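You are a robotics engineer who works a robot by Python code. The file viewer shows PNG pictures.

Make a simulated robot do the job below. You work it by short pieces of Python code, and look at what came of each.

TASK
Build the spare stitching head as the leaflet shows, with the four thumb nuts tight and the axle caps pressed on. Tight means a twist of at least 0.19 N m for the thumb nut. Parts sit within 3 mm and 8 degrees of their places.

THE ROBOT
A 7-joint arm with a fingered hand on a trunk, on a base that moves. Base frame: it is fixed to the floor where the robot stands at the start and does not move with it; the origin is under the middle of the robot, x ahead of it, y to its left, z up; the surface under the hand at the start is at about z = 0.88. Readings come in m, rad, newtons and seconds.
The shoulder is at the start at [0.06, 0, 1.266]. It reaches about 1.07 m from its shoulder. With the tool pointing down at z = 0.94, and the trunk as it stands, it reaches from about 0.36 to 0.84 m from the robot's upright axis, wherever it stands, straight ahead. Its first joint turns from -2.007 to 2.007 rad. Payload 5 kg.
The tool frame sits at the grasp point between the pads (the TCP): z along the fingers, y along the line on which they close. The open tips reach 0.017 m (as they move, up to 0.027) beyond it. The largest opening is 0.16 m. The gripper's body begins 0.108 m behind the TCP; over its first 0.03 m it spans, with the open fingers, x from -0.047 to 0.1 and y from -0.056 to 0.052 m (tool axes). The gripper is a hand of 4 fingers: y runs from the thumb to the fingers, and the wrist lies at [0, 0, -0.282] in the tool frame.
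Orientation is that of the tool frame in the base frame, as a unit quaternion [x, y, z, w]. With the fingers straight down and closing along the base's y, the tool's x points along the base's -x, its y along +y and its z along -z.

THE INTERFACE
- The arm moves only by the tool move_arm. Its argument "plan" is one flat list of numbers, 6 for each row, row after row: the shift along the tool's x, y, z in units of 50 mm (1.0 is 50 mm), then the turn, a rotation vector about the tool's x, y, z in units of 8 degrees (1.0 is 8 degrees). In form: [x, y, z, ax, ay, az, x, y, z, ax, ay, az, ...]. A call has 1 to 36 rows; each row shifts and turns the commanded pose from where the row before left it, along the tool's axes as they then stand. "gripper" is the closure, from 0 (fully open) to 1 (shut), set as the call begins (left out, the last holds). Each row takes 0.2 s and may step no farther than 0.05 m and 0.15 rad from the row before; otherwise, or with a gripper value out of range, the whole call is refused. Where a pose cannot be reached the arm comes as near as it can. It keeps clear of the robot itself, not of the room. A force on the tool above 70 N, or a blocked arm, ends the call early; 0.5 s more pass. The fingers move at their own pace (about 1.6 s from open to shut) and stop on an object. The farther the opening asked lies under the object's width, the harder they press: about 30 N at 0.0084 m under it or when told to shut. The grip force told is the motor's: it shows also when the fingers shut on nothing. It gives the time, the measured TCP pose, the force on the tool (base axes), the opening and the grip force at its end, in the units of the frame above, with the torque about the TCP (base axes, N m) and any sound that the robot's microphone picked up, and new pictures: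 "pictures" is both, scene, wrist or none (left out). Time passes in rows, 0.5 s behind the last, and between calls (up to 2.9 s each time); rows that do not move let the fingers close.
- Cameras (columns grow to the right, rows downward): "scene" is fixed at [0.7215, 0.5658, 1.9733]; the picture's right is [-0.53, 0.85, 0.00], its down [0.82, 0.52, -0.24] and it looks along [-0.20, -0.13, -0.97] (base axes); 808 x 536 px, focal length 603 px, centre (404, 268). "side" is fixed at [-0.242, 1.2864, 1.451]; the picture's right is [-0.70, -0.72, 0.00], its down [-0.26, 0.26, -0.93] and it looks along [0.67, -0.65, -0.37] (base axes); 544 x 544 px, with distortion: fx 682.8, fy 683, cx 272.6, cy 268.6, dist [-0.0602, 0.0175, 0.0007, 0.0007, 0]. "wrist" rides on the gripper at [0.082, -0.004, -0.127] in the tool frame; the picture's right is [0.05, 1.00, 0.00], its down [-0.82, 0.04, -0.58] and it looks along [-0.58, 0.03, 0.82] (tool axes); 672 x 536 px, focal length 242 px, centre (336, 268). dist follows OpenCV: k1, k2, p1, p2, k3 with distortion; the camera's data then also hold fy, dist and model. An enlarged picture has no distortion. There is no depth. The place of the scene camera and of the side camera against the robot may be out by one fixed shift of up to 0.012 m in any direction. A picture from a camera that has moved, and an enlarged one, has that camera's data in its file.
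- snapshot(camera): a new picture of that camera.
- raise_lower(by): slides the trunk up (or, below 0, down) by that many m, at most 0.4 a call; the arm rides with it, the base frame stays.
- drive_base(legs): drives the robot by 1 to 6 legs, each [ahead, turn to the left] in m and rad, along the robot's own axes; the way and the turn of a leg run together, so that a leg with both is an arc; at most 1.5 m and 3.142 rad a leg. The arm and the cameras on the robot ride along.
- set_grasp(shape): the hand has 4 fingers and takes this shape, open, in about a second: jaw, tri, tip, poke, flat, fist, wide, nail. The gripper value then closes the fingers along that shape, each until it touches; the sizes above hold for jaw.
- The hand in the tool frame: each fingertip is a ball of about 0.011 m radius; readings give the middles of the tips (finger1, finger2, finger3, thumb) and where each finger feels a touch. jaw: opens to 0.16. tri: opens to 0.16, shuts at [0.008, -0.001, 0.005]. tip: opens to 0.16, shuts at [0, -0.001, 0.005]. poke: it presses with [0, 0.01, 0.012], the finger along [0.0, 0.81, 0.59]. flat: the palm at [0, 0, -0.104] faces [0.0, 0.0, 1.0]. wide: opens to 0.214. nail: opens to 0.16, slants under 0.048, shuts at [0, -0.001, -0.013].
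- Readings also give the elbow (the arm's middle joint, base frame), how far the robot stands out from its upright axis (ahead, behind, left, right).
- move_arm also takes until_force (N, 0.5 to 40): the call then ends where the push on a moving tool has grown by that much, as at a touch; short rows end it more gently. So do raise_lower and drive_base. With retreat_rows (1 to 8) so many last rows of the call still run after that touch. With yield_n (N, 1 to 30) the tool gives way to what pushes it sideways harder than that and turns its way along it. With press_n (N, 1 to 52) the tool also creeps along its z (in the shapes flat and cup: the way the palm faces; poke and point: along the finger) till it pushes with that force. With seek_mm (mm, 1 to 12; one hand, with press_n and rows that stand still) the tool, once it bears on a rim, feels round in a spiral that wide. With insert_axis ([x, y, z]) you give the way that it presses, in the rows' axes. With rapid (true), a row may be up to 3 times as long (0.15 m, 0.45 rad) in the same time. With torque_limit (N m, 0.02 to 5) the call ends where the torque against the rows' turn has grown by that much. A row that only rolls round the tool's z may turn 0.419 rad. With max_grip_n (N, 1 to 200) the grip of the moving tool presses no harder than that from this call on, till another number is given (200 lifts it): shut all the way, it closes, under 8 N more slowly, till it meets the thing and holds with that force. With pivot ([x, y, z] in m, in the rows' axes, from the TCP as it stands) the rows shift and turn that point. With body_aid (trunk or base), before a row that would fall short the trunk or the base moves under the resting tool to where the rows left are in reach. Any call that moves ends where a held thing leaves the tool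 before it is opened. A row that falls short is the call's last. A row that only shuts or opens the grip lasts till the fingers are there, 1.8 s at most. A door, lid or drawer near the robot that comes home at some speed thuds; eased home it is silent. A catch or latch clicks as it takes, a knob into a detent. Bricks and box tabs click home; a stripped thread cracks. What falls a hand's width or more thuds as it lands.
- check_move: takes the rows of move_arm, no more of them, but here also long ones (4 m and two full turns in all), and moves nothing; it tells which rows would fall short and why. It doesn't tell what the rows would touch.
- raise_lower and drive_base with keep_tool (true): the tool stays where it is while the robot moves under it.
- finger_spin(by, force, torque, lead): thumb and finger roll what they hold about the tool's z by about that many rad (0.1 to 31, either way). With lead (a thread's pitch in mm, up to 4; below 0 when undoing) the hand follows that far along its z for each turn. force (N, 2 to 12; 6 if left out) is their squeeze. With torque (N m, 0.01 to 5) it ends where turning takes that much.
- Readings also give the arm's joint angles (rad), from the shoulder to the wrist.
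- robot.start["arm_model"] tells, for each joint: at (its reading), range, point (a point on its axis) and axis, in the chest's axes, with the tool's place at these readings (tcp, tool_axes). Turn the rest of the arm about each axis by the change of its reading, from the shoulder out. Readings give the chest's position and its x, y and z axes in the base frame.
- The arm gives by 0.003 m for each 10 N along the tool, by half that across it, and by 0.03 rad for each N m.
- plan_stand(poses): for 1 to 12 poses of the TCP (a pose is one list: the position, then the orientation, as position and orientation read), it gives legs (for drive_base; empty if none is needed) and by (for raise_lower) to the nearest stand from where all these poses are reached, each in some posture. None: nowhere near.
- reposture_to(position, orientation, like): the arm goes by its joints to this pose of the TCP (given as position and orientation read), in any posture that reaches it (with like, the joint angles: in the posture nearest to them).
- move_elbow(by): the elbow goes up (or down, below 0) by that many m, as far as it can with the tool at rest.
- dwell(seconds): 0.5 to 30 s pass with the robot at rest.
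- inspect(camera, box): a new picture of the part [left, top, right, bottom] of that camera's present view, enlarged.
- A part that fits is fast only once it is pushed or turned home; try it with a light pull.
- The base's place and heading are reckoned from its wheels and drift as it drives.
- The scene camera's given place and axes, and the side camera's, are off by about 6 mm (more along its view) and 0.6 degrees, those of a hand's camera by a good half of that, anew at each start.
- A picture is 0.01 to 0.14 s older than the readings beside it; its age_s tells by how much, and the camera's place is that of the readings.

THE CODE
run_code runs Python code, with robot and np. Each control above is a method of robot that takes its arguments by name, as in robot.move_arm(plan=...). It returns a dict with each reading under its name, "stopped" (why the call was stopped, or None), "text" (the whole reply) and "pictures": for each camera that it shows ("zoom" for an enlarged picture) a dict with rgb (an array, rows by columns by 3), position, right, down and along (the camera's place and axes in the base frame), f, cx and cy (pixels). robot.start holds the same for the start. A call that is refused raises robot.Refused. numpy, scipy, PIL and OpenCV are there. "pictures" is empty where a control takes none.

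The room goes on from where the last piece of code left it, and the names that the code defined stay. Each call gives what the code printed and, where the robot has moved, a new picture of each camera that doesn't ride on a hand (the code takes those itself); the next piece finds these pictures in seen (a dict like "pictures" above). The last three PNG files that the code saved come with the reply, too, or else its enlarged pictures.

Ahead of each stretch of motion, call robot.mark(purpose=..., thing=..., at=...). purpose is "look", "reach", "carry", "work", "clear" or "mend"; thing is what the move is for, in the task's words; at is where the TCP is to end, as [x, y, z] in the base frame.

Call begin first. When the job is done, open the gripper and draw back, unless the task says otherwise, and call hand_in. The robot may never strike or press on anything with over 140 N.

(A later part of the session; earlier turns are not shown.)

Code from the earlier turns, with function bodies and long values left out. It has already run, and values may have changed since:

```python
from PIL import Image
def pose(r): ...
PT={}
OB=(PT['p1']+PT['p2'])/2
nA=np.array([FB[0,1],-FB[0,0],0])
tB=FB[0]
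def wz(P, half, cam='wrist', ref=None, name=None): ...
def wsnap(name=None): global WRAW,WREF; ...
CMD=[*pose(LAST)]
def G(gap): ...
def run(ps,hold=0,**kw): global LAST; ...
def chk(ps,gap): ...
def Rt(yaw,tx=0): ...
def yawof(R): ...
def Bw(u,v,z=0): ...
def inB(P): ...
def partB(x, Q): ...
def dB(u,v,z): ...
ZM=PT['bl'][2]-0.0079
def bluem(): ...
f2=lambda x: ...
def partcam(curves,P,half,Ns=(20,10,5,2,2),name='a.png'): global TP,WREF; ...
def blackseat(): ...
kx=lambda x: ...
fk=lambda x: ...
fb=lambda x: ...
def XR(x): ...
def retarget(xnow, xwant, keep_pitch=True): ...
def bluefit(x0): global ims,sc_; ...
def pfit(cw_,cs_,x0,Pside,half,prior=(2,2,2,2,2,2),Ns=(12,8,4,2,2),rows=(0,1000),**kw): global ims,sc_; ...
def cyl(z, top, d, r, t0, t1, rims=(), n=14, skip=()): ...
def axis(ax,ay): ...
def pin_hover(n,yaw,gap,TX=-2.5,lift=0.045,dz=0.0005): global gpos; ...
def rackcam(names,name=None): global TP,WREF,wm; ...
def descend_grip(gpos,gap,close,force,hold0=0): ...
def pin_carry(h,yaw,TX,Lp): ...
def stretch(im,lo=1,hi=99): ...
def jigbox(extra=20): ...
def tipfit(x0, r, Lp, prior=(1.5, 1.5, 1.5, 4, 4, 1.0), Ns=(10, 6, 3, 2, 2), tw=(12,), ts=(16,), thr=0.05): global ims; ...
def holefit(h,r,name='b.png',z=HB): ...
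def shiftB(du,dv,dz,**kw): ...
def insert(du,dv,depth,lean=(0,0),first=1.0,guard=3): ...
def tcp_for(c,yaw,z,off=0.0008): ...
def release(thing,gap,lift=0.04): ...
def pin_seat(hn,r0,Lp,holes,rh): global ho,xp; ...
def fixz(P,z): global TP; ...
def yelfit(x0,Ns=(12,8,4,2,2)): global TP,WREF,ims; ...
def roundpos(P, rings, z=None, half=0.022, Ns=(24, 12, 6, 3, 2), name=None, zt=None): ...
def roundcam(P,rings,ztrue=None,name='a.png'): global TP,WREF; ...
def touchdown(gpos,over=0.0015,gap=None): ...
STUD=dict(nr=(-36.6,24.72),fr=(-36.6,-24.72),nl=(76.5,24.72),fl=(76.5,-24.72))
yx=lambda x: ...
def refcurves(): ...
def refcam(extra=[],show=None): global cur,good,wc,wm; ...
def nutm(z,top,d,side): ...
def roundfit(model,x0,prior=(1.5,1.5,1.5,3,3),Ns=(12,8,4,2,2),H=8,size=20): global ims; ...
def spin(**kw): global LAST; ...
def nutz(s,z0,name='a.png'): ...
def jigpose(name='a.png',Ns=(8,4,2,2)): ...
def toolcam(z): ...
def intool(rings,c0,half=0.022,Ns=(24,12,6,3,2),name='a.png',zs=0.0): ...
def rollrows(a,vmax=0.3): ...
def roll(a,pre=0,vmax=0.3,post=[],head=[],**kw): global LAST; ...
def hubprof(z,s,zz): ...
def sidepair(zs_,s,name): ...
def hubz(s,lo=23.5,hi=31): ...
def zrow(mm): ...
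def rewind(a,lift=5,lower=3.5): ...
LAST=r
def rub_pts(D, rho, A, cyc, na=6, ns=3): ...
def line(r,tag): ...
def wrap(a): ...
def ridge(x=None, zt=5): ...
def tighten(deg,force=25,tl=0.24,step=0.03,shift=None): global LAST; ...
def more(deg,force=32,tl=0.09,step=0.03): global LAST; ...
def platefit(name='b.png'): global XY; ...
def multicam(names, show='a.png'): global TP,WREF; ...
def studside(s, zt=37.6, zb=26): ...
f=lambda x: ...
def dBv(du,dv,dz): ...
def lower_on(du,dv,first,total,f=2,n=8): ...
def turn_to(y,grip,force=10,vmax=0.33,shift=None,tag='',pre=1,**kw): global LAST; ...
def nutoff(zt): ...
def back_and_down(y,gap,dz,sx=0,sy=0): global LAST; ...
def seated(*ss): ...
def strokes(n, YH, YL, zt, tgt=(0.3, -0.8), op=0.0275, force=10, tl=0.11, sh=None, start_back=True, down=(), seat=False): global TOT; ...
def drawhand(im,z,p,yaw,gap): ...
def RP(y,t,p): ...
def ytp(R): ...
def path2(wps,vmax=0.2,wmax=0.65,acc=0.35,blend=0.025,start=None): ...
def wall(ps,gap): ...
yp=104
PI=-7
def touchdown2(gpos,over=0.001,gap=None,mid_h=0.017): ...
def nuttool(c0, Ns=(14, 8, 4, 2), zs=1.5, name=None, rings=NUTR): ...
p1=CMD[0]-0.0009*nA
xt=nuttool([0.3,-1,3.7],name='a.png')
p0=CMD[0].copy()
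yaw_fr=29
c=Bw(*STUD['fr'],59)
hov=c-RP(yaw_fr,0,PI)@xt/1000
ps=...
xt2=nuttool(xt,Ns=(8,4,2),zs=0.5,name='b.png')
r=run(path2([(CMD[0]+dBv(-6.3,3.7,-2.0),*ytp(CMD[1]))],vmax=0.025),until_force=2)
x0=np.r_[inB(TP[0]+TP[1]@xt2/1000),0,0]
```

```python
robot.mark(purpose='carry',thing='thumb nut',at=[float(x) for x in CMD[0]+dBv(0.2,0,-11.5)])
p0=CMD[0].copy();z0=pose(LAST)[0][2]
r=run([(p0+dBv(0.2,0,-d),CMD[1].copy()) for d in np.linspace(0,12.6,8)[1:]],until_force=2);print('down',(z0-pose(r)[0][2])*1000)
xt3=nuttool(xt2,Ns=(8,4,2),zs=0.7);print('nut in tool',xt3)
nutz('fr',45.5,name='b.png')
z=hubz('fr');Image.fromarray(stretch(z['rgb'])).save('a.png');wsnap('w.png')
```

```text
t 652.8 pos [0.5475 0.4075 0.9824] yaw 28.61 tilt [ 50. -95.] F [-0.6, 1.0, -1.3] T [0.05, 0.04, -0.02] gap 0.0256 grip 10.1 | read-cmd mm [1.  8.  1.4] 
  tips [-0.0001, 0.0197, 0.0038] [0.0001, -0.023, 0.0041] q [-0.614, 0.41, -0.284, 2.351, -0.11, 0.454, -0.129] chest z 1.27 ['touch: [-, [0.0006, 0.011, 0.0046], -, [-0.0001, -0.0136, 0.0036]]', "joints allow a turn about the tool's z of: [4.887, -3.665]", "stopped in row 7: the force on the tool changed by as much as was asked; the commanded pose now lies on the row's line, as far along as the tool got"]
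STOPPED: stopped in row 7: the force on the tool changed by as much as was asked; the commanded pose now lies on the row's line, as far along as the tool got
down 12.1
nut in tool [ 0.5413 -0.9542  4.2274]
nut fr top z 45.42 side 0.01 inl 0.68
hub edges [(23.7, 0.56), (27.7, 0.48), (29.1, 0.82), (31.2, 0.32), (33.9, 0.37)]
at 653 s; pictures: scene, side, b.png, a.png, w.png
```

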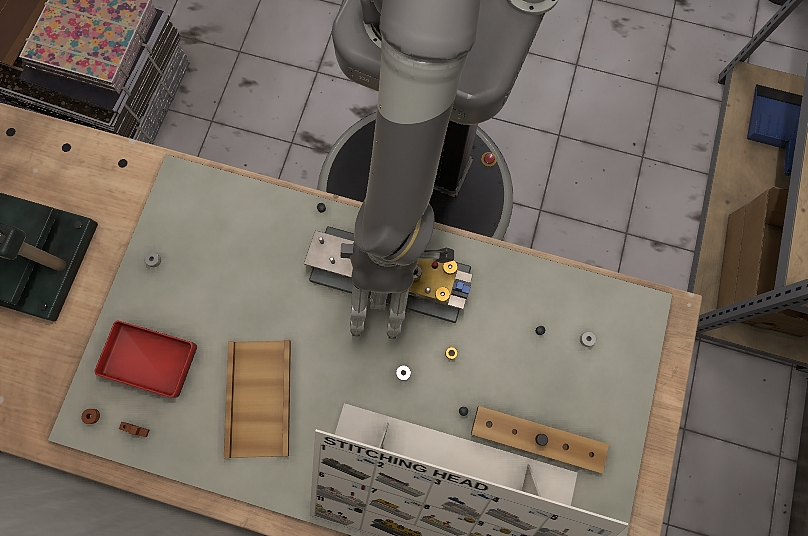

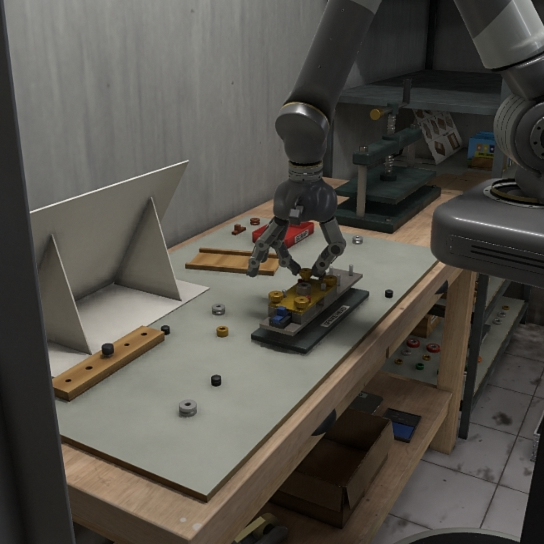

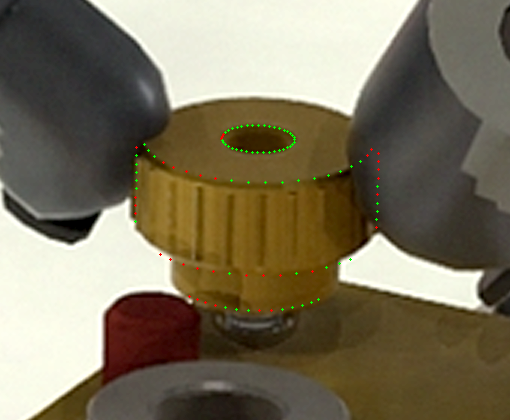

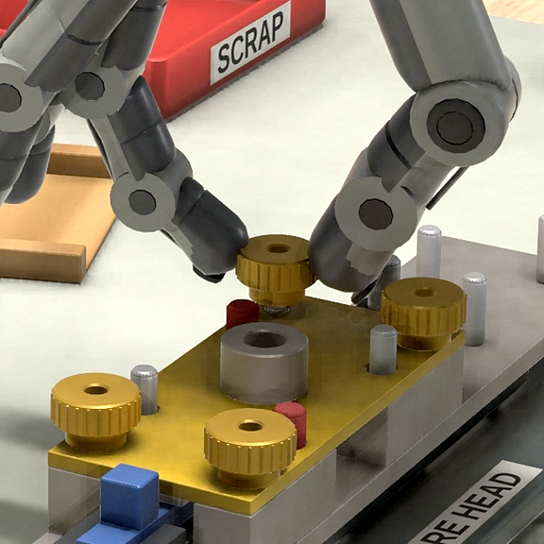

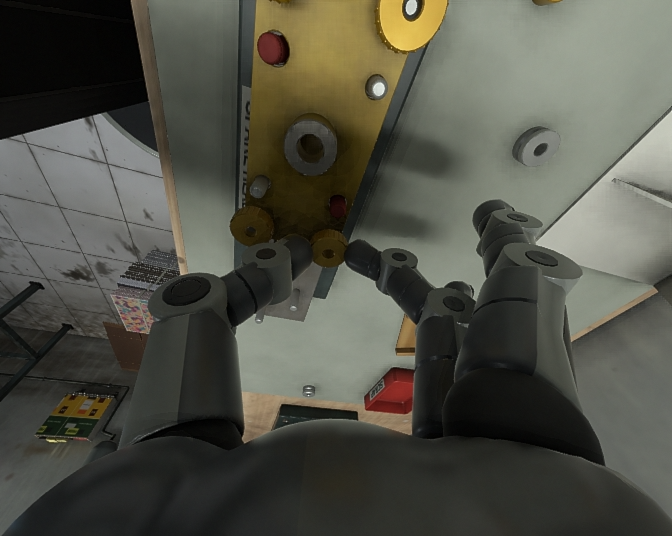

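```python
robot.mark(purpose='work',thing='thumb nut',at=[float(x) for x in CMD[0]])
p0=CMD[0].copy()
r=run(path2([(p0+[0,0,-0.0003],-28,0,PI)],wmax=0.7,acc=0.6),torque_limit=0.13)
print(nuttool(xt3,Ns=(8,4,2),zs=0.7))
if not r['stopped']:
    r=run([(CMD[0].copy(),CMD[1].copy())]+path2([(CMD[0]+[0,0,0.0003],33.5,0,-0.4)],wmax=0.7,acc=0.6),gripper=G(0.0272))
    print(nutoff(4.5))
z=hubz('fr');Image.fromarray(stretch(z['rgb'])).save('a.png');wsnap('w.png');wz(Bw(-45,-10,40),0.05,name='b.png')
```

```text
t 655.1 pos [0.5475 0.407  0.9821] yaw -28.27 tilt [ -60. -101.] F [-0.2, 0.2, 0.9] T [-0.01, -0.01, 0.03] gap 0.0254 grip 9.8 | read-cmd mm [ 0.  -0.5 -0. ] 
  tips [-0.0001, 0.0197, 0.0038] [0.0001, -0.023, 0.0041] q [-0.747, 0.489, -0.476, 2.265, 0.127, 0.642, 0.517] chest z 1.2701 ['touch: [-, [-0.0002, 0.0108, 0.005], -, [-0.0003, -0.0131, 0.0042]]', "joints allow a turn about the tool's z of: [3.84, -4.538]"]
[-0.0634 -1.2384  4.451 ]
t 657.6 pos [0.5494 0.4061 0.9829] yaw 33.03 tilt [2. 4.] F [0.0, 0.2, 0.3] T [-0.02, 0.03, -0.02] gap 0.0273 grip 0.2 | read-cmd mm [ 1.9 -1.4  0.5] 
  tips [0.0003, 0.0211, 0.0053] [-0.0005, -0.0241, 0.0035] q [-0.365, 0.396, -0.108, 2.346, -0.003, 0.466, -0.398] chest z 1.2701 ['touch: [-, [0.0021, 0.0127, 0.0055], -, [0.0017, -0.0127, 0.0037]]', "joints allow a turn about the tool's z of: [5.061, -3.491]"]
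[ 0.9872 -0.7052  4.3135]
hub edges [(23.7, 1.27), (27.7, 0.46), (29.1, 0.71), (31.1, 0.32), (33.9, 0.48), (35.2, 0.21)]
at 658 s; pictures: scene, side, a.png, w.png, b.png
```

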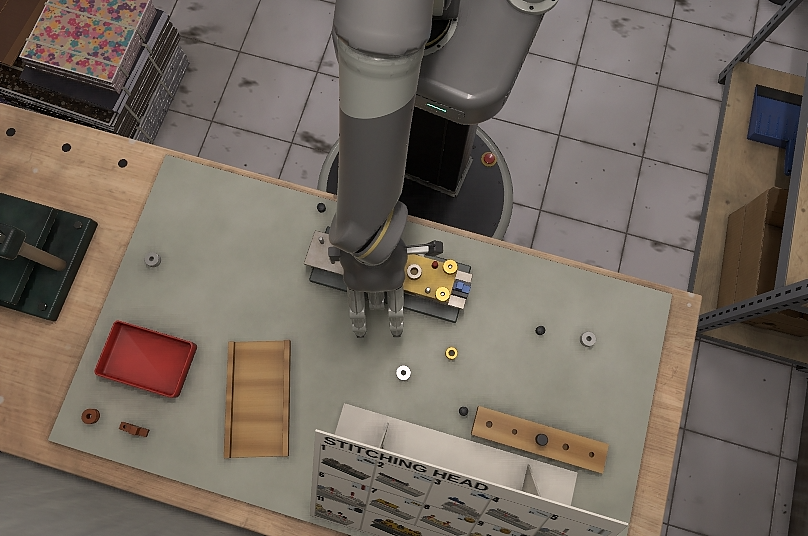

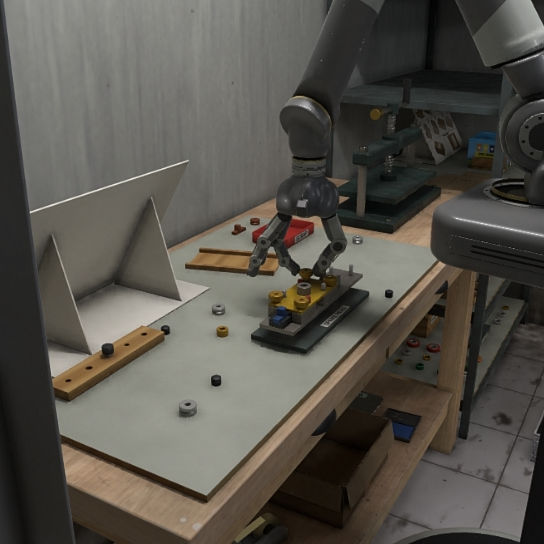

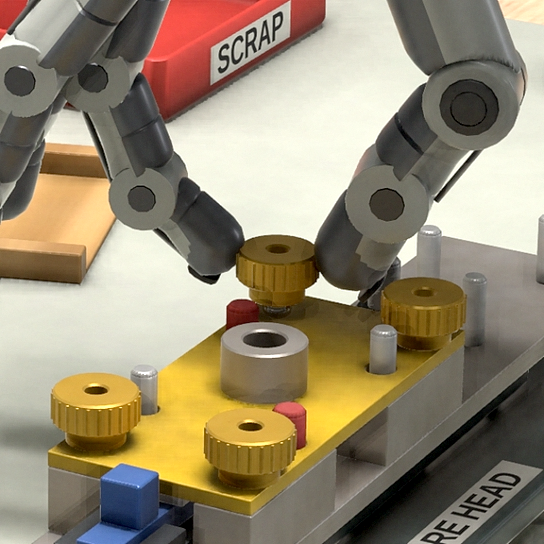

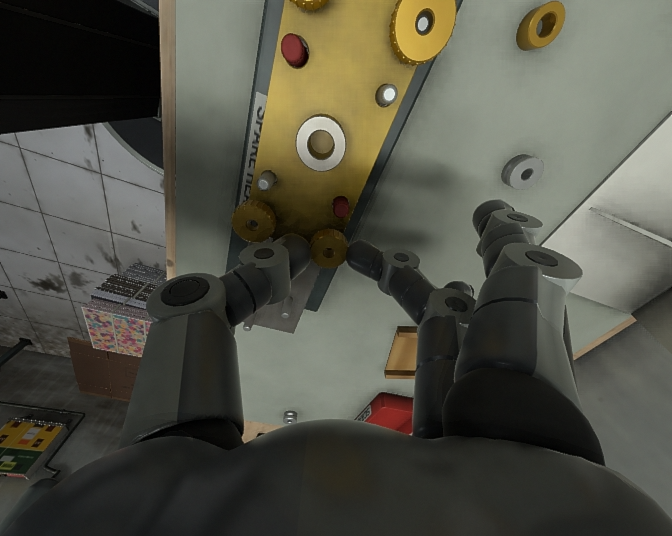

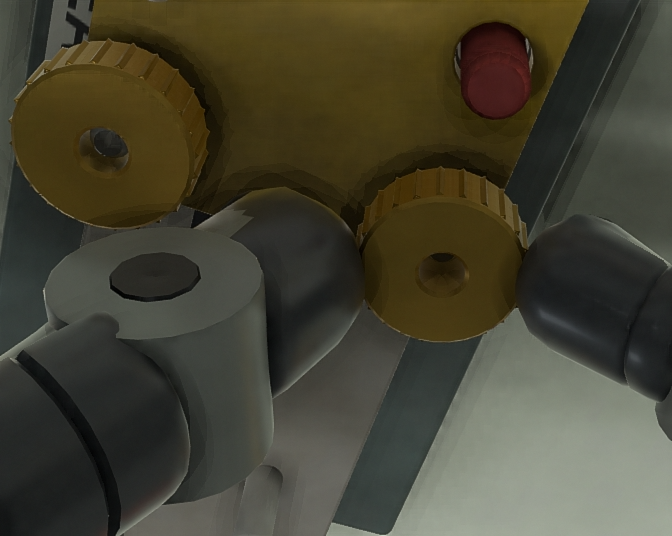

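```python
robot.mark(purpose='work',thing='thumb nut',at=[float(x) for x in CMD[0]])
TOT=0
r=turn_to(-30,0.018,torque_limit=0.12,tag='turn');TOT+=63;print(r.get('touch'),r['fingertips'])
r=turn_to(33.5,0.0295,shift=[0.4,0,0],tag='back');print(r.get('touch'),r['fingertips'],nutoff(4.5))
z=hubz('fr');Image.fromarray(stretch(z['rgb'])).save('a.png')
```

```text
turn t 659.4 yaw -30.4 F [0.0, -1.1, 0.1] T [0.0, 0.01, 0.0] gap 0.0237 grip 10.1 q [-0.64  0.42 -0.41  2.35  0.28  0.5   0.43] 
[None, [0.0011, 0.0107, 0.0051], None, [-0.0003, -0.0129, 0.0048]] [[0.0297, 0.0944, 0.0041], [-0.0002, 0.02, 0.0055], [-0.0299, 0.0963, 0.0038], [-0.0007, -0.0223, 0.0036]]
back t 661.7 yaw 33.8 F [-0.6, 0.3, -0.5] T [0.0, 0.0, 0.0] gap 0.0296 grip 0.0 q [-0.37  0.39 -0.11  2.35  0.    0.46 -0.41] 
None [[0.0291, 0.1175, -0.0092], [0.0, 0.0231, 0.0057], [-0.0289, 0.1207, -0.0113], [0.0006, -0.0267, 0.0051]] [ 0.498  -1.0515  4.5448]
hub edges [(23.7, 1.21), (27.7, 0.44), (29.0, 0.68), (30.9, 0.3), (33.9, 0.4)]
at 662 s; pictures: scene, side, a.png
```

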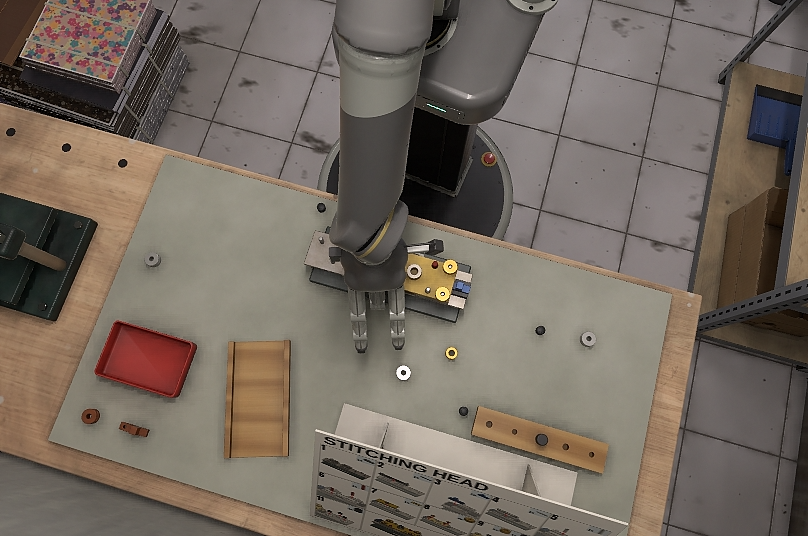

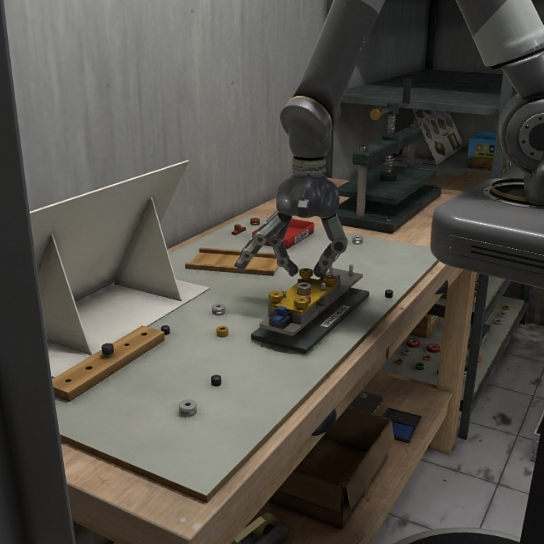

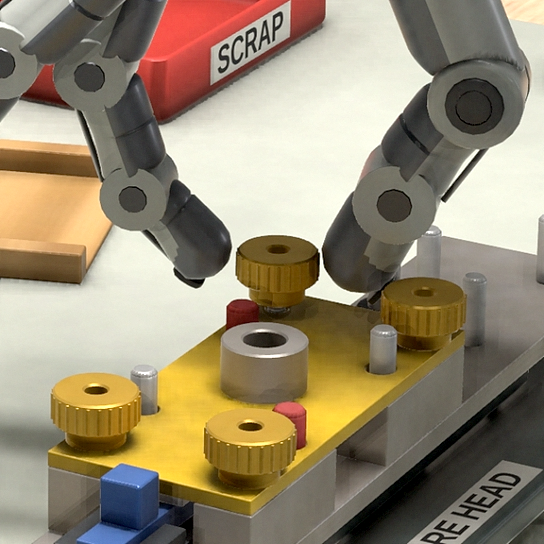

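```python
robot.mark(purpose='work',thing='thumb nut',at=[float(x) for x in CMD[0]])
_turn_to=turn_to
def turn_to(*a,**k):
    r=_turn_to(*a,**k)
    if k.get('tag')=='back' and r.get('touch') and any(t is not None for t in r['touch']): print('   STILL TOUCHING',r['touch'])
    return r
ok=strokes(6,34,-31,4.6,tgt=(0.3,-0.9),op=0.028,start_back=False)
z=hubz('fr');Image.fromarray(stretch(z['rgb'])).save('a.png');nutz('fr',44.2,name='b.png')
```

```text
nut [ 0.71 -0.99  4.28]
turn t 664.0 yaw -30.9 F [-1.3, -1.2, 0.6] T [0.0, 0.0, -0.01] gap 0.0228 grip 10.2 q [-0.63  0.42 -0.39  2.35  0.27  0.49  0.46] 
back t 666.2 yaw 34.3 F [0.4, 0.1, 0.5] T [0.0, -0.03, 0.04] gap 0.0261 grip 0.1 q [-0.36  0.39 -0.1   2.35 -0.02  0.46 -0.4 ] 
   nut [ 0.38 -0.63  4.9 ]
turn t 668.2 yaw -31.7 F [-2.1, -2.5, -0.5] T [-0.04, 0.04, 0.02] gap 0.0217 grip 10.3 q [-0.65  0.43 -0.41  2.35  0.28  0.5   0.46] 
back t 670.5 yaw 34.6 F [-0.3, 1.1, 0.3] T [-0.01, 0.03, 0.02] gap 0.0287 grip 0.1 q [-0.37  0.39 -0.11  2.35 -0.01  0.46 -0.41] 
   nut [ 0.48 -1.11  5.12]
turn t 672.7 yaw -31.4 F [-0.2, -0.7, -0.1] T [0.0, -0.03, 0.01] gap 0.0223 grip 10.0 q [-0.62  0.42 -0.38  2.35  0.27  0.49  0.46] 
back t 674.9 yaw 34.5 F [-0.8, -0.1, -0.2] T [-0.02, 0.01, -0.02] gap 0.0264 grip 0.1 q [-0.38  0.4  -0.12  2.35  0.    0.47 -0.43] 
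   STILL TOUCHING [None, None, None, [-0.0004, -0.0129, 0.0059]]
   nut [ 0.45 -0.67  4.88]
turn t 677.0 yaw -31.4 F [-0.7, -1.1, -0.9] T [-0.03, 0.04, 0.0] gap 0.0215 grip 4.7 q [-0.63  0.42 -0.4   2.35  0.28  0.49  0.46] 
back t 679.4 yaw 34.6 F [0.3, -0.2, 0.7] T [-0.03, 0.03, 0.02] gap 0.0264 grip 0.0 q [-0.36  0.39 -0.1   2.35 -0.01  0.46 -0.41] 
   nut [ 0.32 -0.99  4.71]
turn t 681.5 yaw -31.6 F [-0.9, -0.9, -0.5] T [-0.05, 0.05, 0.03] gap 0.0207 grip 10.3 q [-0.64  0.43 -0.41  2.35  0.29  0.5   0.45] 
back t 683.9 yaw 34.6 F [-0.1, 0.1, 0.1] T [0.01, -0.01, 0.01] gap 0.0268 grip 0.0 q [-0.37  0.4  -0.11  2.35 -0.01  0.46 -0.42] 
   nut [ 0.05 -1.02  5.4 ]
turn t 685.9 yaw -31.7 F [-0.5, -1.2, 0.0] T [-0.01, 0.03, 0.01] gap 0.0219 grip 10.0 q [-0.63  0.42 -0.39  2.35  0.27  0.49  0.48] 
total 458.0143496433544
hub edges [(23.7, 0.41), (26.8, 0.6), (28.4, 0.94), (29.7, 0.27), (30.9, 0.33), (32.2, 0.36), (33.5, 0.25), (35.2, 0.35)]
nut fr top z 43.35 side -0.49 inl 0.30
at 686 s; pictures: scene, side, a.png, b.png
```

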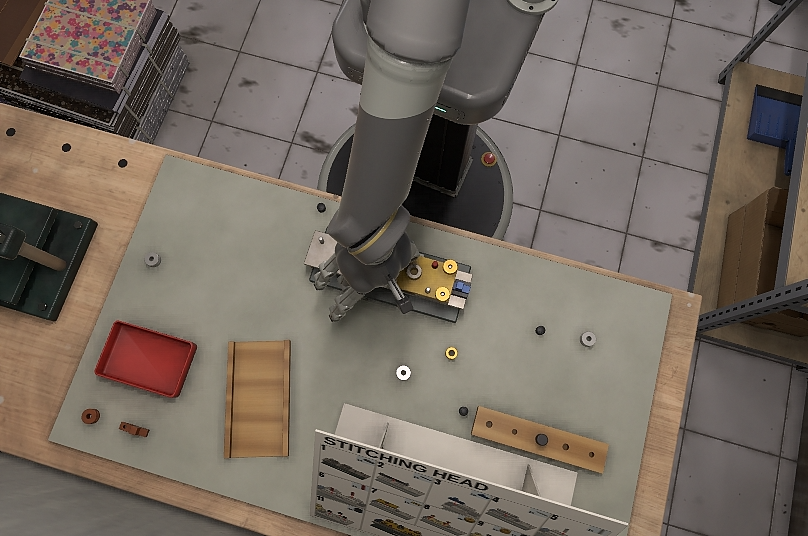

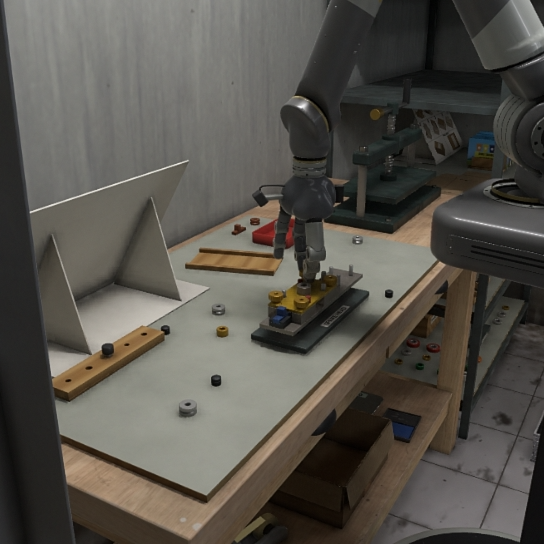

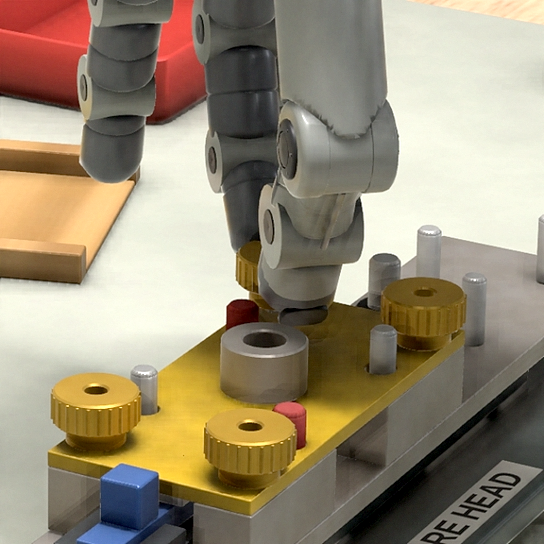

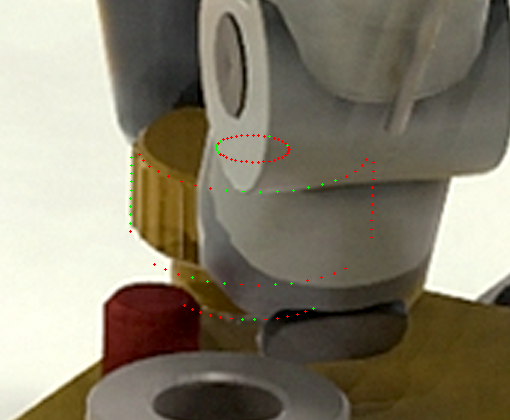

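```python
robot.mark(purpose='work',thing='thumb nut',at=[float(x) for x in CMD[0]-[0,0,0.0014]])
_nutoff2=nutoff;WATCH=[None]
def nutoff(zt):
    if WATCH[0]: hubz(WATCH[0])
    return _nutoff2(zt)
ok=strokes(11,34,-31,5.4,tgt=(0.3,-0.9),op=0.0278,down=(3,6))
if ok:
    WATCH[0]='fr'
    ok=strokes(8,34,-31,6.3,tgt=(0.3,-0.9),op=0.0275,tl=0.075,seat=True)
    WATCH[0]=None
z=hubz('fr');Image.fromarray(stretch(z['rgb'])).save('a.png')
```

```text
back t 688.2 yaw 34.3 F [0.0, -0.3, 0.3] T [-0.01, -0.01, -0.01] gap 0.0278 grip 0.0 q [-0.35  0.39 -0.09  2.35 -0.02  0.46 -0.4 ] 
   nut [ 0.94 -1.15  5.19]
turn t 690.3 yaw -31.3 F [-1.8, -0.5, 0.8] T [0.0, -0.01, 0.04] gap 0.0232 grip 5.1 q [-0.64  0.43 -0.41  2.35  0.28  0.5   0.46] 
back t 692.5 yaw 34.6 F [0.2, 0.0, -0.2] T [0.01, 0.0, 0.0] gap 0.0280 grip 0.0 q [-0.37  0.39 -0.11  2.35 -0.01  0.46 -0.41] 
   STILL TOUCHING [None, None, None, [0.0005, -0.0126, 0.0062]]
   nut [ 0.66 -0.84  5.7 ]
turn t 694.6 yaw -31.2 F [0.6, -0.5, 1.1] T [-0.05, -0.03, 0.04] gap 0.0221 grip 4.2 q [-0.62  0.42 -0.38  2.35  0.26  0.49  0.47] 
back t 696.9 yaw 34.3 F [0.0, 0.0, -1.0] T [0.02, -0.01, -0.02] gap 0.0278 grip 0.0 q [-0.38  0.39 -0.12  2.35 -0.    0.47 -0.42] 
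   nut [ 0.45 -0.99  6.21]
turn t 699.2 yaw -31.2 F [-0.6, -0.9, 0.1] T [-0.01, 0.03, -0.02] gap 0.0221 grip 10.4 q [-0.63  0.42 -0.39  2.35  0.27  0.49  0.46] 
back t 701.4 yaw 34.1 F [-0.6, 0.6, 0.0] T [0.0, 0.0, 0.02] gap 0.0259 grip 0.0 q [-0.35  0.39 -0.09  2.35 -0.02  0.46 -0.4 ] 
   STILL TOUCHING [None, None, None, [0.0004, -0.0126, 0.0054]]
   nut [-0.11 -0.95  5.47]
turn t 703.6 yaw -31.1 F [0.2, -0.1, -0.3] T [-0.01, 0.01, -0.01] gap 0.0219 grip 10.1 q [-0.64  0.42 -0.4   2.35  0.29  0.49  0.44] 
back t 705.9 yaw 33.9 F [0.5, -0.3, 0.5] T [0.02, 0.01, 0.0] gap 0.0281 grip 0.1 q [-0.36  0.4  -0.1   2.35 -0.    0.46 -0.41] 
   nut [ 0.1  -0.19  5.04]
turn t 708.2 yaw -31.3 F [0.1, -0.1, -1.0] T [0.01, 0.03, 0.02] gap 0.0238 grip 9.9 q [-0.62  0.43 -0.38  2.35  0.26  0.49  0.47] 
back t 710.0 yaw 34.6 F [0.7, 0.0, -0.1] T [0.0, 0.0, 0.03] gap 0.0269 grip 0.1 q [-0.38  0.4  -0.12  2.35  0.    0.45 -0.42] 
   STILL TOUCHING [None, [0.0014, 0.0125, 0.0068], None, [-0.0005, -0.0132, 0.0053]]
   nut [ 0.48 -1.05  5.26]
turn t 711.9 yaw -31.4 F [-1.1, -0.7, 0.1] T [0.0, 0.01, 0.01] gap 0.0224 grip 10.0 q [-0.63  0.42 -0.4   2.35  0.28  0.49  0.46] 
back t 714.1 yaw 34.2 F [-0.2, 0.4, -0.1] T [0.03, -0.04, 0.0] gap 0.0287 grip 0.1 q [-0.35  0.4  -0.09  2.35 -0.01  0.45 -0.4 ] 
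   nut [ 0.02 -1.31  4.29]
turn t 716.3 yaw -31.4 F [-0.1, -1.4, 0.6] T [-0.03, -0.03, 0.03] gap 0.0223 grip 10.1 q [-0.64  0.43 -0.4   2.35  0.29  0.49  0.44] 
back t 718.5 yaw 34.3 F [-0.5, -0.1, -0.5] T [0.01, -0.02, 0.01] gap 0.0258 grip 0.1 q [-0.37  0.4  -0.11  2.35 -0.    0.46 -0.41] 
   STILL TOUCHING [None, None, None, [0.0008, -0.0137, 0.0053]]
   nut [ 0.26 -0.79  5.04]
turn t 720.6 yaw -31.3 F [-0.4, -1.0, -0.1] T [-0.03, 0.04, 0.03] gap 0.0230 grip 9.8 q [-0.62  0.43 -0.39  2.35  0.27  0.49  0.46] 
back t 722.9 yaw 34.7 F [-0.5, -0.6, -1.4] T [0.03, 0.0, 0.01] gap 0.0287 grip 0.2 q [-0.34  0.4  -0.08  2.35 -0.02  0.45 -0.4 ] 
   nut [ 0.49 -0.63  5.18]
turn t 725.1 yaw -31.7 F [-2.3, -2.0, 1.0] T [0.01, 0.01, 0.03] gap 0.0224 grip 9.8 q [-0.64  0.43 -0.4   2.34  0.28  0.5   0.46] 
back t 727.3 yaw 34.6 F [-1.1, -0.8, -0.1] T [-0.02, 0.01, 0.01] gap 0.0289 grip 0.1 q [-0.36  0.4  -0.1   2.35 -0.02  0.46 -0.4 ] 
   nut [-0.03 -0.85  5.32]
turn t 729.6 yaw -31.6 F [0.3, -0.6, -0.5] T [-0.01, 0.03, -0.01] gap 0.0224 grip 9.4 q [-0.64  0.43 -0.4   2.35  0.29  0.49  0.45] 
back t 731.8 yaw 34.5 F [0.7, 0.2, 0.5] T [0.0, -0.02, -0.03] gap 0.0276 grip 0.1 q [-0.36  0.4  -0.1   2.35 -0.01  0.45 -0.41] 
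   nut [-0.32 -0.78  5.14]
turn t 734.0 yaw -31.2 F [-0.3, -1.1, 0.4] T [0.03, -0.03, 0.05] gap 0.0226 grip 9.2 q [-0.62  0.43 -0.38  2.35  0.26  0.49  0.47] 
total 1180.8279016192803
back t 736.1 yaw 34.3 F [-1.2, 0.6, 0.9] T [-0.01, -0.05, 0.0] gap 0.0283 grip 0.0 q [-0.37  0.4  -0.11  2.35  0.01  0.45 -0.42] 
hub edges [(23.7, 1.5), (26.2, 0.69), (28.5, 0.26), (29.3, 0.25), (30.8, 0.74), (34.8, 0.2), (35.4, 0.21)]
   nut [ 0.42 -1.08  5.63]
turn t 738.3 yaw -31.6 F [-0.8, -0.3, -0.2] T [-0.01, 0.01, -0.01] gap 0.0239 grip 9.8 q [-0.64  0.43 -0.4   2.35  0.28  0.5   0.46] 
back t 740.1 yaw 34.6 F [-0.3, 0.3, 0.2] T [0.03, 0.01, -0.01] gap 0.0266 grip 0.1 q [-0.35  0.4  -0.09  2.35 -0.01  0.46 -0.41] 
   STILL TOUCHING [None, [0.0015, 0.0116, 0.007], None, [0.0005, -0.014, 0.0066]]
hub edges [(23.7, 1.56), (26.0, 0.7), (27.0, 0.3), (28.5, 0.26), (29.3, 0.25), (30.5, 0.88), (35.2, 0.2)]
   nut [ 0.14 -1.07  6.47]
turn t 742.2 yaw -31.3 F [-1.4, 0.1, 0.9] T [-0.02, 0.05, 0.04] gap 0.0221 grip 10.0 q [-0.64  0.43 -0.4   2.35  0.29  0.5   0.44] 
back t 744.5 yaw 33.9 F [-0.3, -0.2, -0.9] T [0.0, 0.0, -0.01] gap 0.0254 grip 0.1 q [-0.37  0.4  -0.11  2.35 -0.01  0.46 -0.4 ] 
   STILL TOUCHING [None, [0.0008, 0.0121, 0.0073], None, None]
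hub edges [(23.7, 1.58), (25.9, 0.68), (29.2, 0.26), (30.5, 0.79), (35.2, 0.21)]
   nut [ 0.06 -0.99  6.47]
turn t 746.5 yaw -31.1 F [0.7, -0.6, 0.1] T [0.02, 0.0, 0.06] gap 0.0219 grip 10.2 q [-0.62  0.42 -0.38  2.35  0.27  0.48  0.46] 
back t 748.7 yaw 34.5 F [-0.6, 0.0, 0.3] T [-0.03, 0.04, 0.02] gap 0.0251 grip 0.0 q [-0.35  0.4  -0.08  2.35 -0.02  0.45 -0.39] 
   STILL TOUCHING [None, None, None, [-0.0002, -0.0127, 0.0061]]
hub edges [(23.7, 1.72), (25.7, 0.83), (30.2, 0.96), (35.2, 0.22)]
   nut [-0.08 -0.46  5.65]
turn t 750.7 yaw -31.6 F [-0.1, -0.8, -1.5] T [-0.02, 0.03, 0.01] gap 0.0219 grip 10.1 q [-0.63  0.43 -0.39  2.35  0.28  0.5   0.46] 
back t 752.9 yaw 34.5 F [-0.9, 0.5, -0.7] T [0.0, 0.02, 0.0] gap 0.0258 grip 0.1 q [-0.36  0.4  -0.09  2.35 -0.02  0.45 -0.4 ] 
   STILL TOUCHING [None, None, None, [-0.0002, -0.0133, 0.0059]]
hub edges [(23.7, 1.62), (25.5, 0.7), (28.6, 0.27), (30.0, 1.15), (35.2, 0.22)]
   nut [ 0.23 -0.62  6.57]
turn t 755.0 yaw -31.1 F [-0.4, 0.4, 0.4] T [0.01, 0.02, 0.06] gap 0.0215 grip 4.6 q [-0.63  0.43 -0.4   2.35  0.29  0.49  0.44] 
back t 757.3 yaw 33.9 F [-0.1, 0.0, 0.2] T [-0.02, -0.03, -0.03] gap 0.0271 grip 0.0 q [-0.37  0.4  -0.11  2.35 -0.01  0.46 -0.4 ] 
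hub edges [(23.7, 1.61), (25.2, 0.85), (27.5, 0.18), (29.8, 0.94), (35.2, 0.23)]
   nut [0.2  0.08 6.29]
turn t 759.6 yaw -31.4 F [-0.2, -0.7, 1.1] T [-0.03, 0.01, -0.01] gap 0.0210 grip 9.9 q [-0.62  0.42 -0.38  2.35  0.27  0.49  0.47] 
back t 761.9 yaw 34.7 F [-0.4, -0.5, -0.3] T [-0.02, -0.02, 0.04] gap 0.0276 grip 0.0 q [-0.34  0.4  -0.08  2.35 -0.03  0.45 -0.4 ] 
hub edges [(23.7, 1.65), (25.2, 0.76), (27.5, 0.16), (29.8, 0.93), (35.2, 0.23)]
   nut [ 1.29 -0.84  6.51]
turn t 764.2 yaw -31.4 F [0.0, 0.7, 2.7] T [0.05, 0.03, 0.08] gap 0.0210 grip 4.8 q [-0.63  0.43 -0.4   2.34  0.27  0.5   0.46] 
stop; total 1640.7787662334379 [None, [-0.0011, 0.0109, 0.0095], None, [-0.0009, -0.0145, 0.0095]]
hub edges [(23.6, 0.5), (24.9, 0.42), (29.5, 1.03), (30.6, 0.69), (32.8, 0.4), (35.4, 0.19)]
at 764 s; pictures: scene, side, a.png
```

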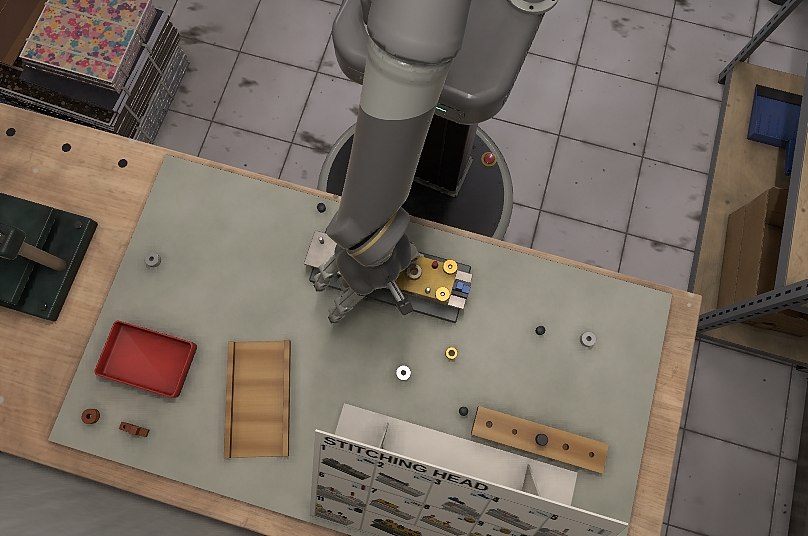

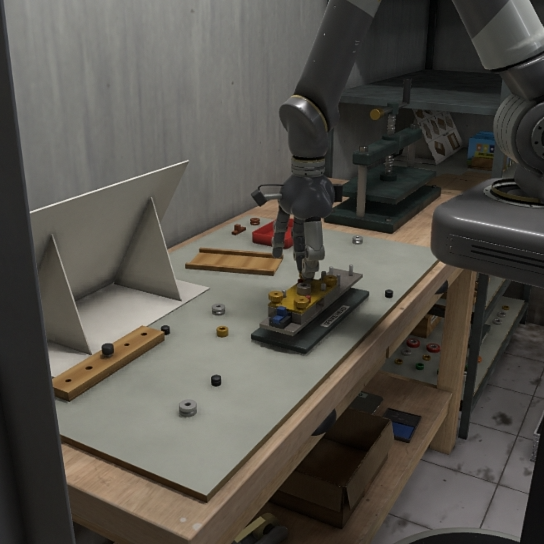

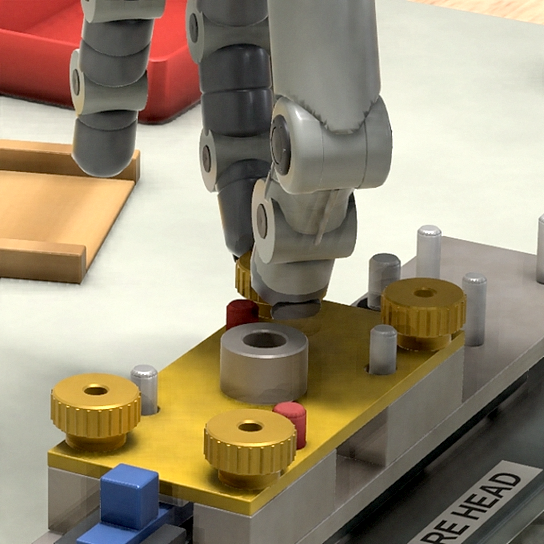

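```python
robot.mark(purpose='work',thing='thumb nut',at=[float(x) for x in Bw(*STUD['fr'],43.7)])
r=back_and_down(-8.5,0.0275,3.0);print(r.get('touch'))
x=(nutoff(3.5)+nutoff(3.5))/2;print(x,'ridge',ridge(x))
sh=None if abs(x[0]-0.1)<0.5 else [x[0]-0.1,0,0]
if x[2]<4.4:
    r=tighten(21,force=30,tl=0.30,step=0.045,shift=sh)
    x=nutoff(3.5);print(x,'ridge',ridge(x))
z=hubz('fr');Image.fromarray(stretch(z['rgb'])).save('a.png');wz(Bw(*STUD['fr'],40),0.05,name='b.png')
```

```text
back t 766.6 yaw -8.4 F [-0.4, 0.1, 0.4] T [0.0, 0.01, -0.01] gap 0.0272 grip 0.0 q [-0.53  0.42 -0.29  2.34  0.18  0.47  0.16] 
[None, None, None, [-0.0008, -0.0128, 0.0043]]
[-0.5998 -1.3013  4.3107] ridge (2.8, 0.48)
tighten t 771.4 yaw -28.3 F [-0.5, -0.6, 0.5] T [-0.03, -0.04, 0.27] gap 0.0206 grip 30.0 q [-0.6   0.43 -0.36  2.35  0.28  0.46  0.41] 
turned 19.9 [None, [-0.0011, 0.0104, 0.0049], None, [0.0008, -0.0138, 0.0027]] []
[ 0.5864 -1.55    2.523 ] ridge (6.7, 0.43)
hub edges [(23.8, 0.91), (26.8, 0.32), (28.0, 0.35), (29.1, 0.53), (30.9, 0.21), (32.0, 0.16), (35.2, 0.29)]
at 771 s; pictures: scene, side, a.png, b.png
```

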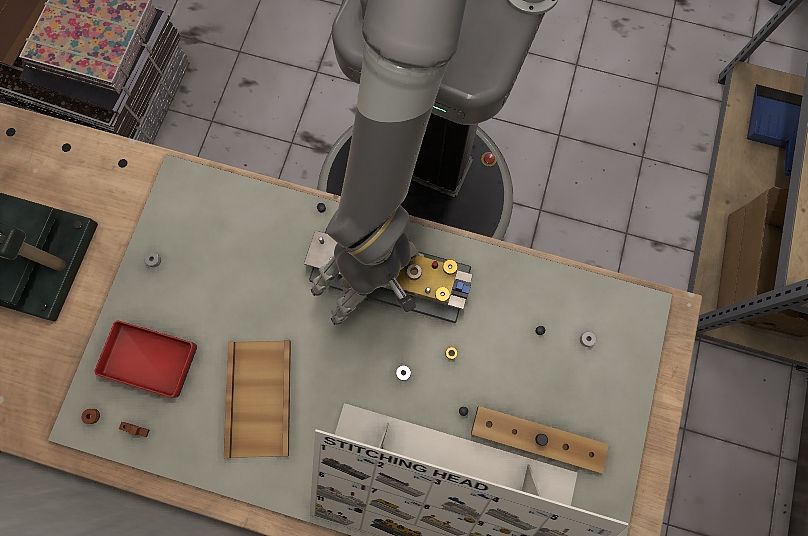

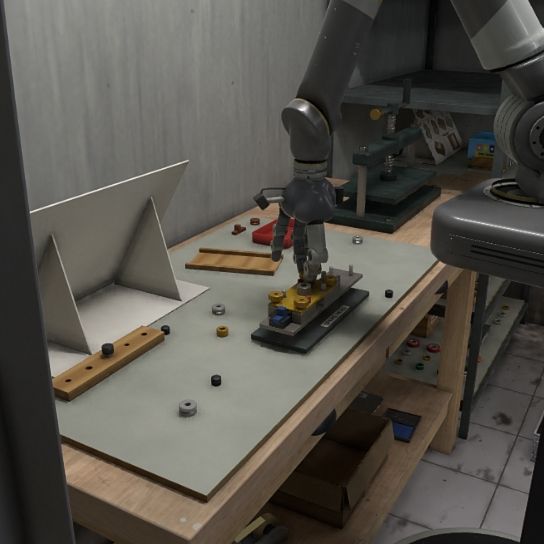

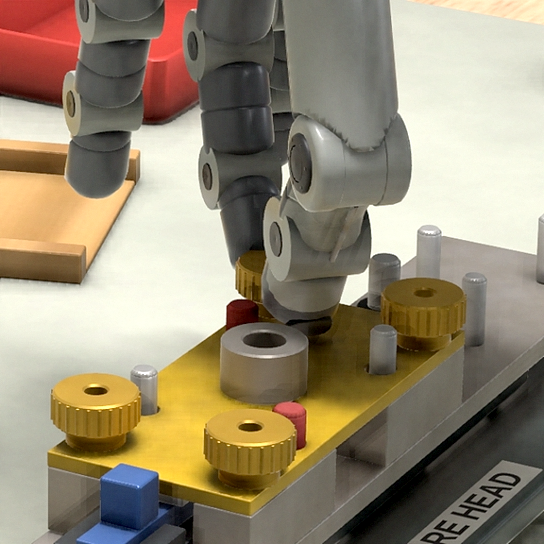

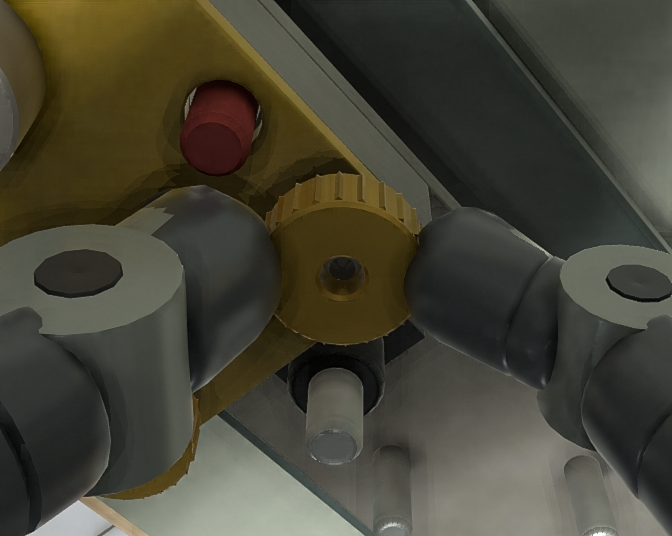

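```python
T_=[]
for k in range(2):
    r=robot.dwell(seconds=0.5);LAST=r;T_.append(r['ft_torque'][2]);print(r['ft_torque'],r['ft_force'])
wz(PT['ring'],0.02,'side',name='a.png');wz(PT['plg'],0.03,'side',name='b.png')
robot.inspect(camera='scene',box=[310,425,520,536])['pictures']['zoom']['rgb'].shape
Image.fromarray(robot.inspect(camera='scene',box=[312,440,456,536])['pictures']['zoom']['rgb']).save('c.png')
```

```text
[-0.03, -0.08, 0.24] [-0.7, -0.6, -0.3]
[0.0, -0.07, 0.27] [-0.9, -1.4, 0.3]
at 772 s; pictures: scene, side, a.png, b.png, c.png
```

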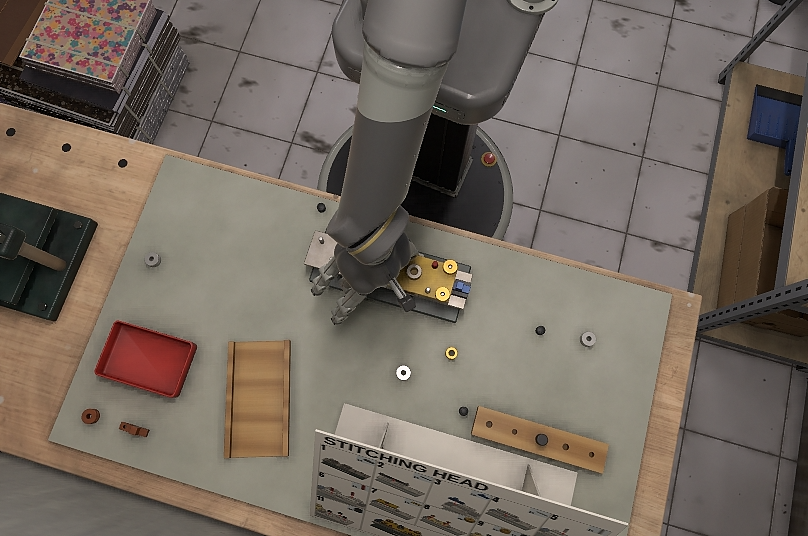

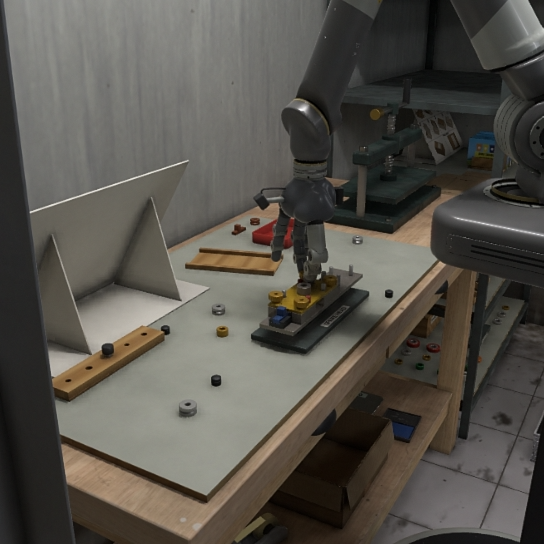

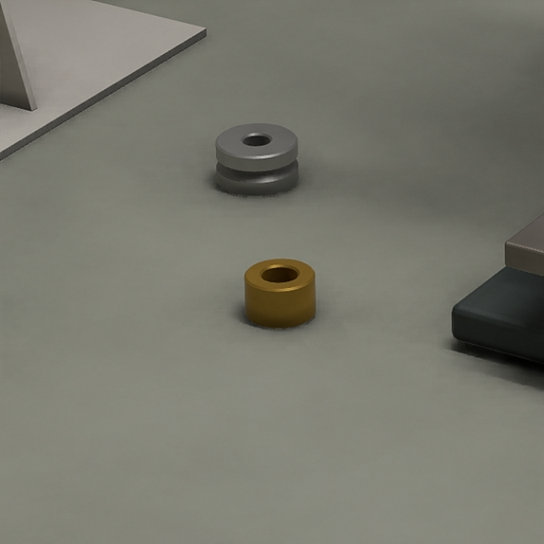

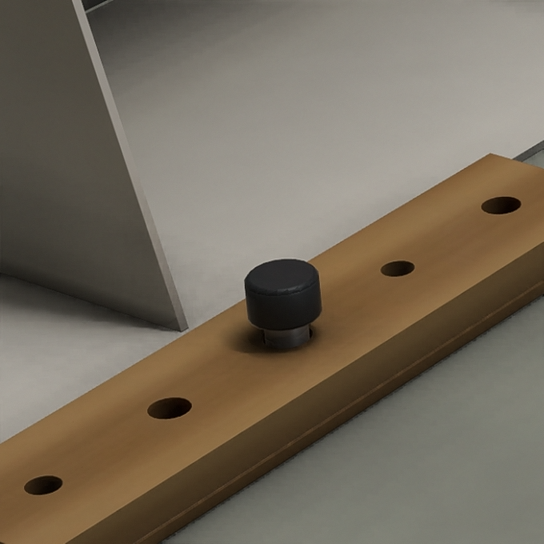

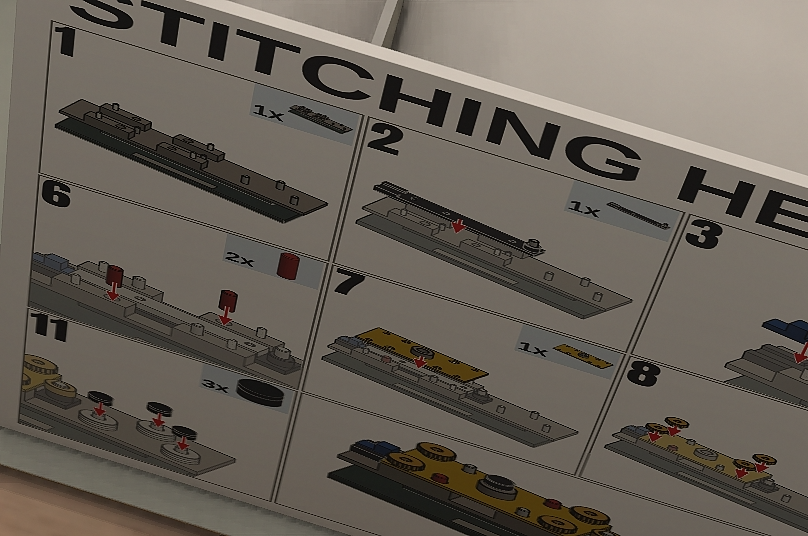

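```python
x=nutoff(3.3);tp=Bw(*STUD['fr'],40.3)-CMD[1]@np.array([0.2,-1.4,3.3])/1000;print((tp-pose(LAST)[0])*1000)
CMD[0]=tp.copy()
yp=2;XO=0.0012
gr=np.r_[(PT['ring']-Rt(yp,0)@np.array([XO,-0.0009,0]))[:2],ZM+0.0195]
hov=gr+[0,0,0.025]
ps=path2([(tp+[0,0,0.05],yawof(CMD[1])),(np.r_[hov[:2],OB[2]+0.075],yp),(hov,yp)],vmax=0.2,wmax=0.7,blend=0.02)
chk(ps+[(gr,ps[-1][1])],0.033)
for q,Rq in ps: print(inB(q).round(0),round(yawof(Rq)))
```

```text
[ 0.6879 -1.0503 -2.9498]
rows 13 leaflet clearance 0.037 every row is in reach
[-38. -26.  50.] -28
[-38. -26.  68.] -28
[-26. -32.  90.] -26
[ -1. -45.  89.] -21
[ 24. -59.  86.] -16
[ 49. -72.  83.] -12
[ 74. -86.  80.] -7
[100. -99.  77.] -2
[ 120. -110.   58.] 2
[ 120. -110.   28.] 2
[ 120. -110.    9.] 2
[ 120. -110.    3.] 2
at 772 s; pictures: scene, side, 1526_zoom.png
```

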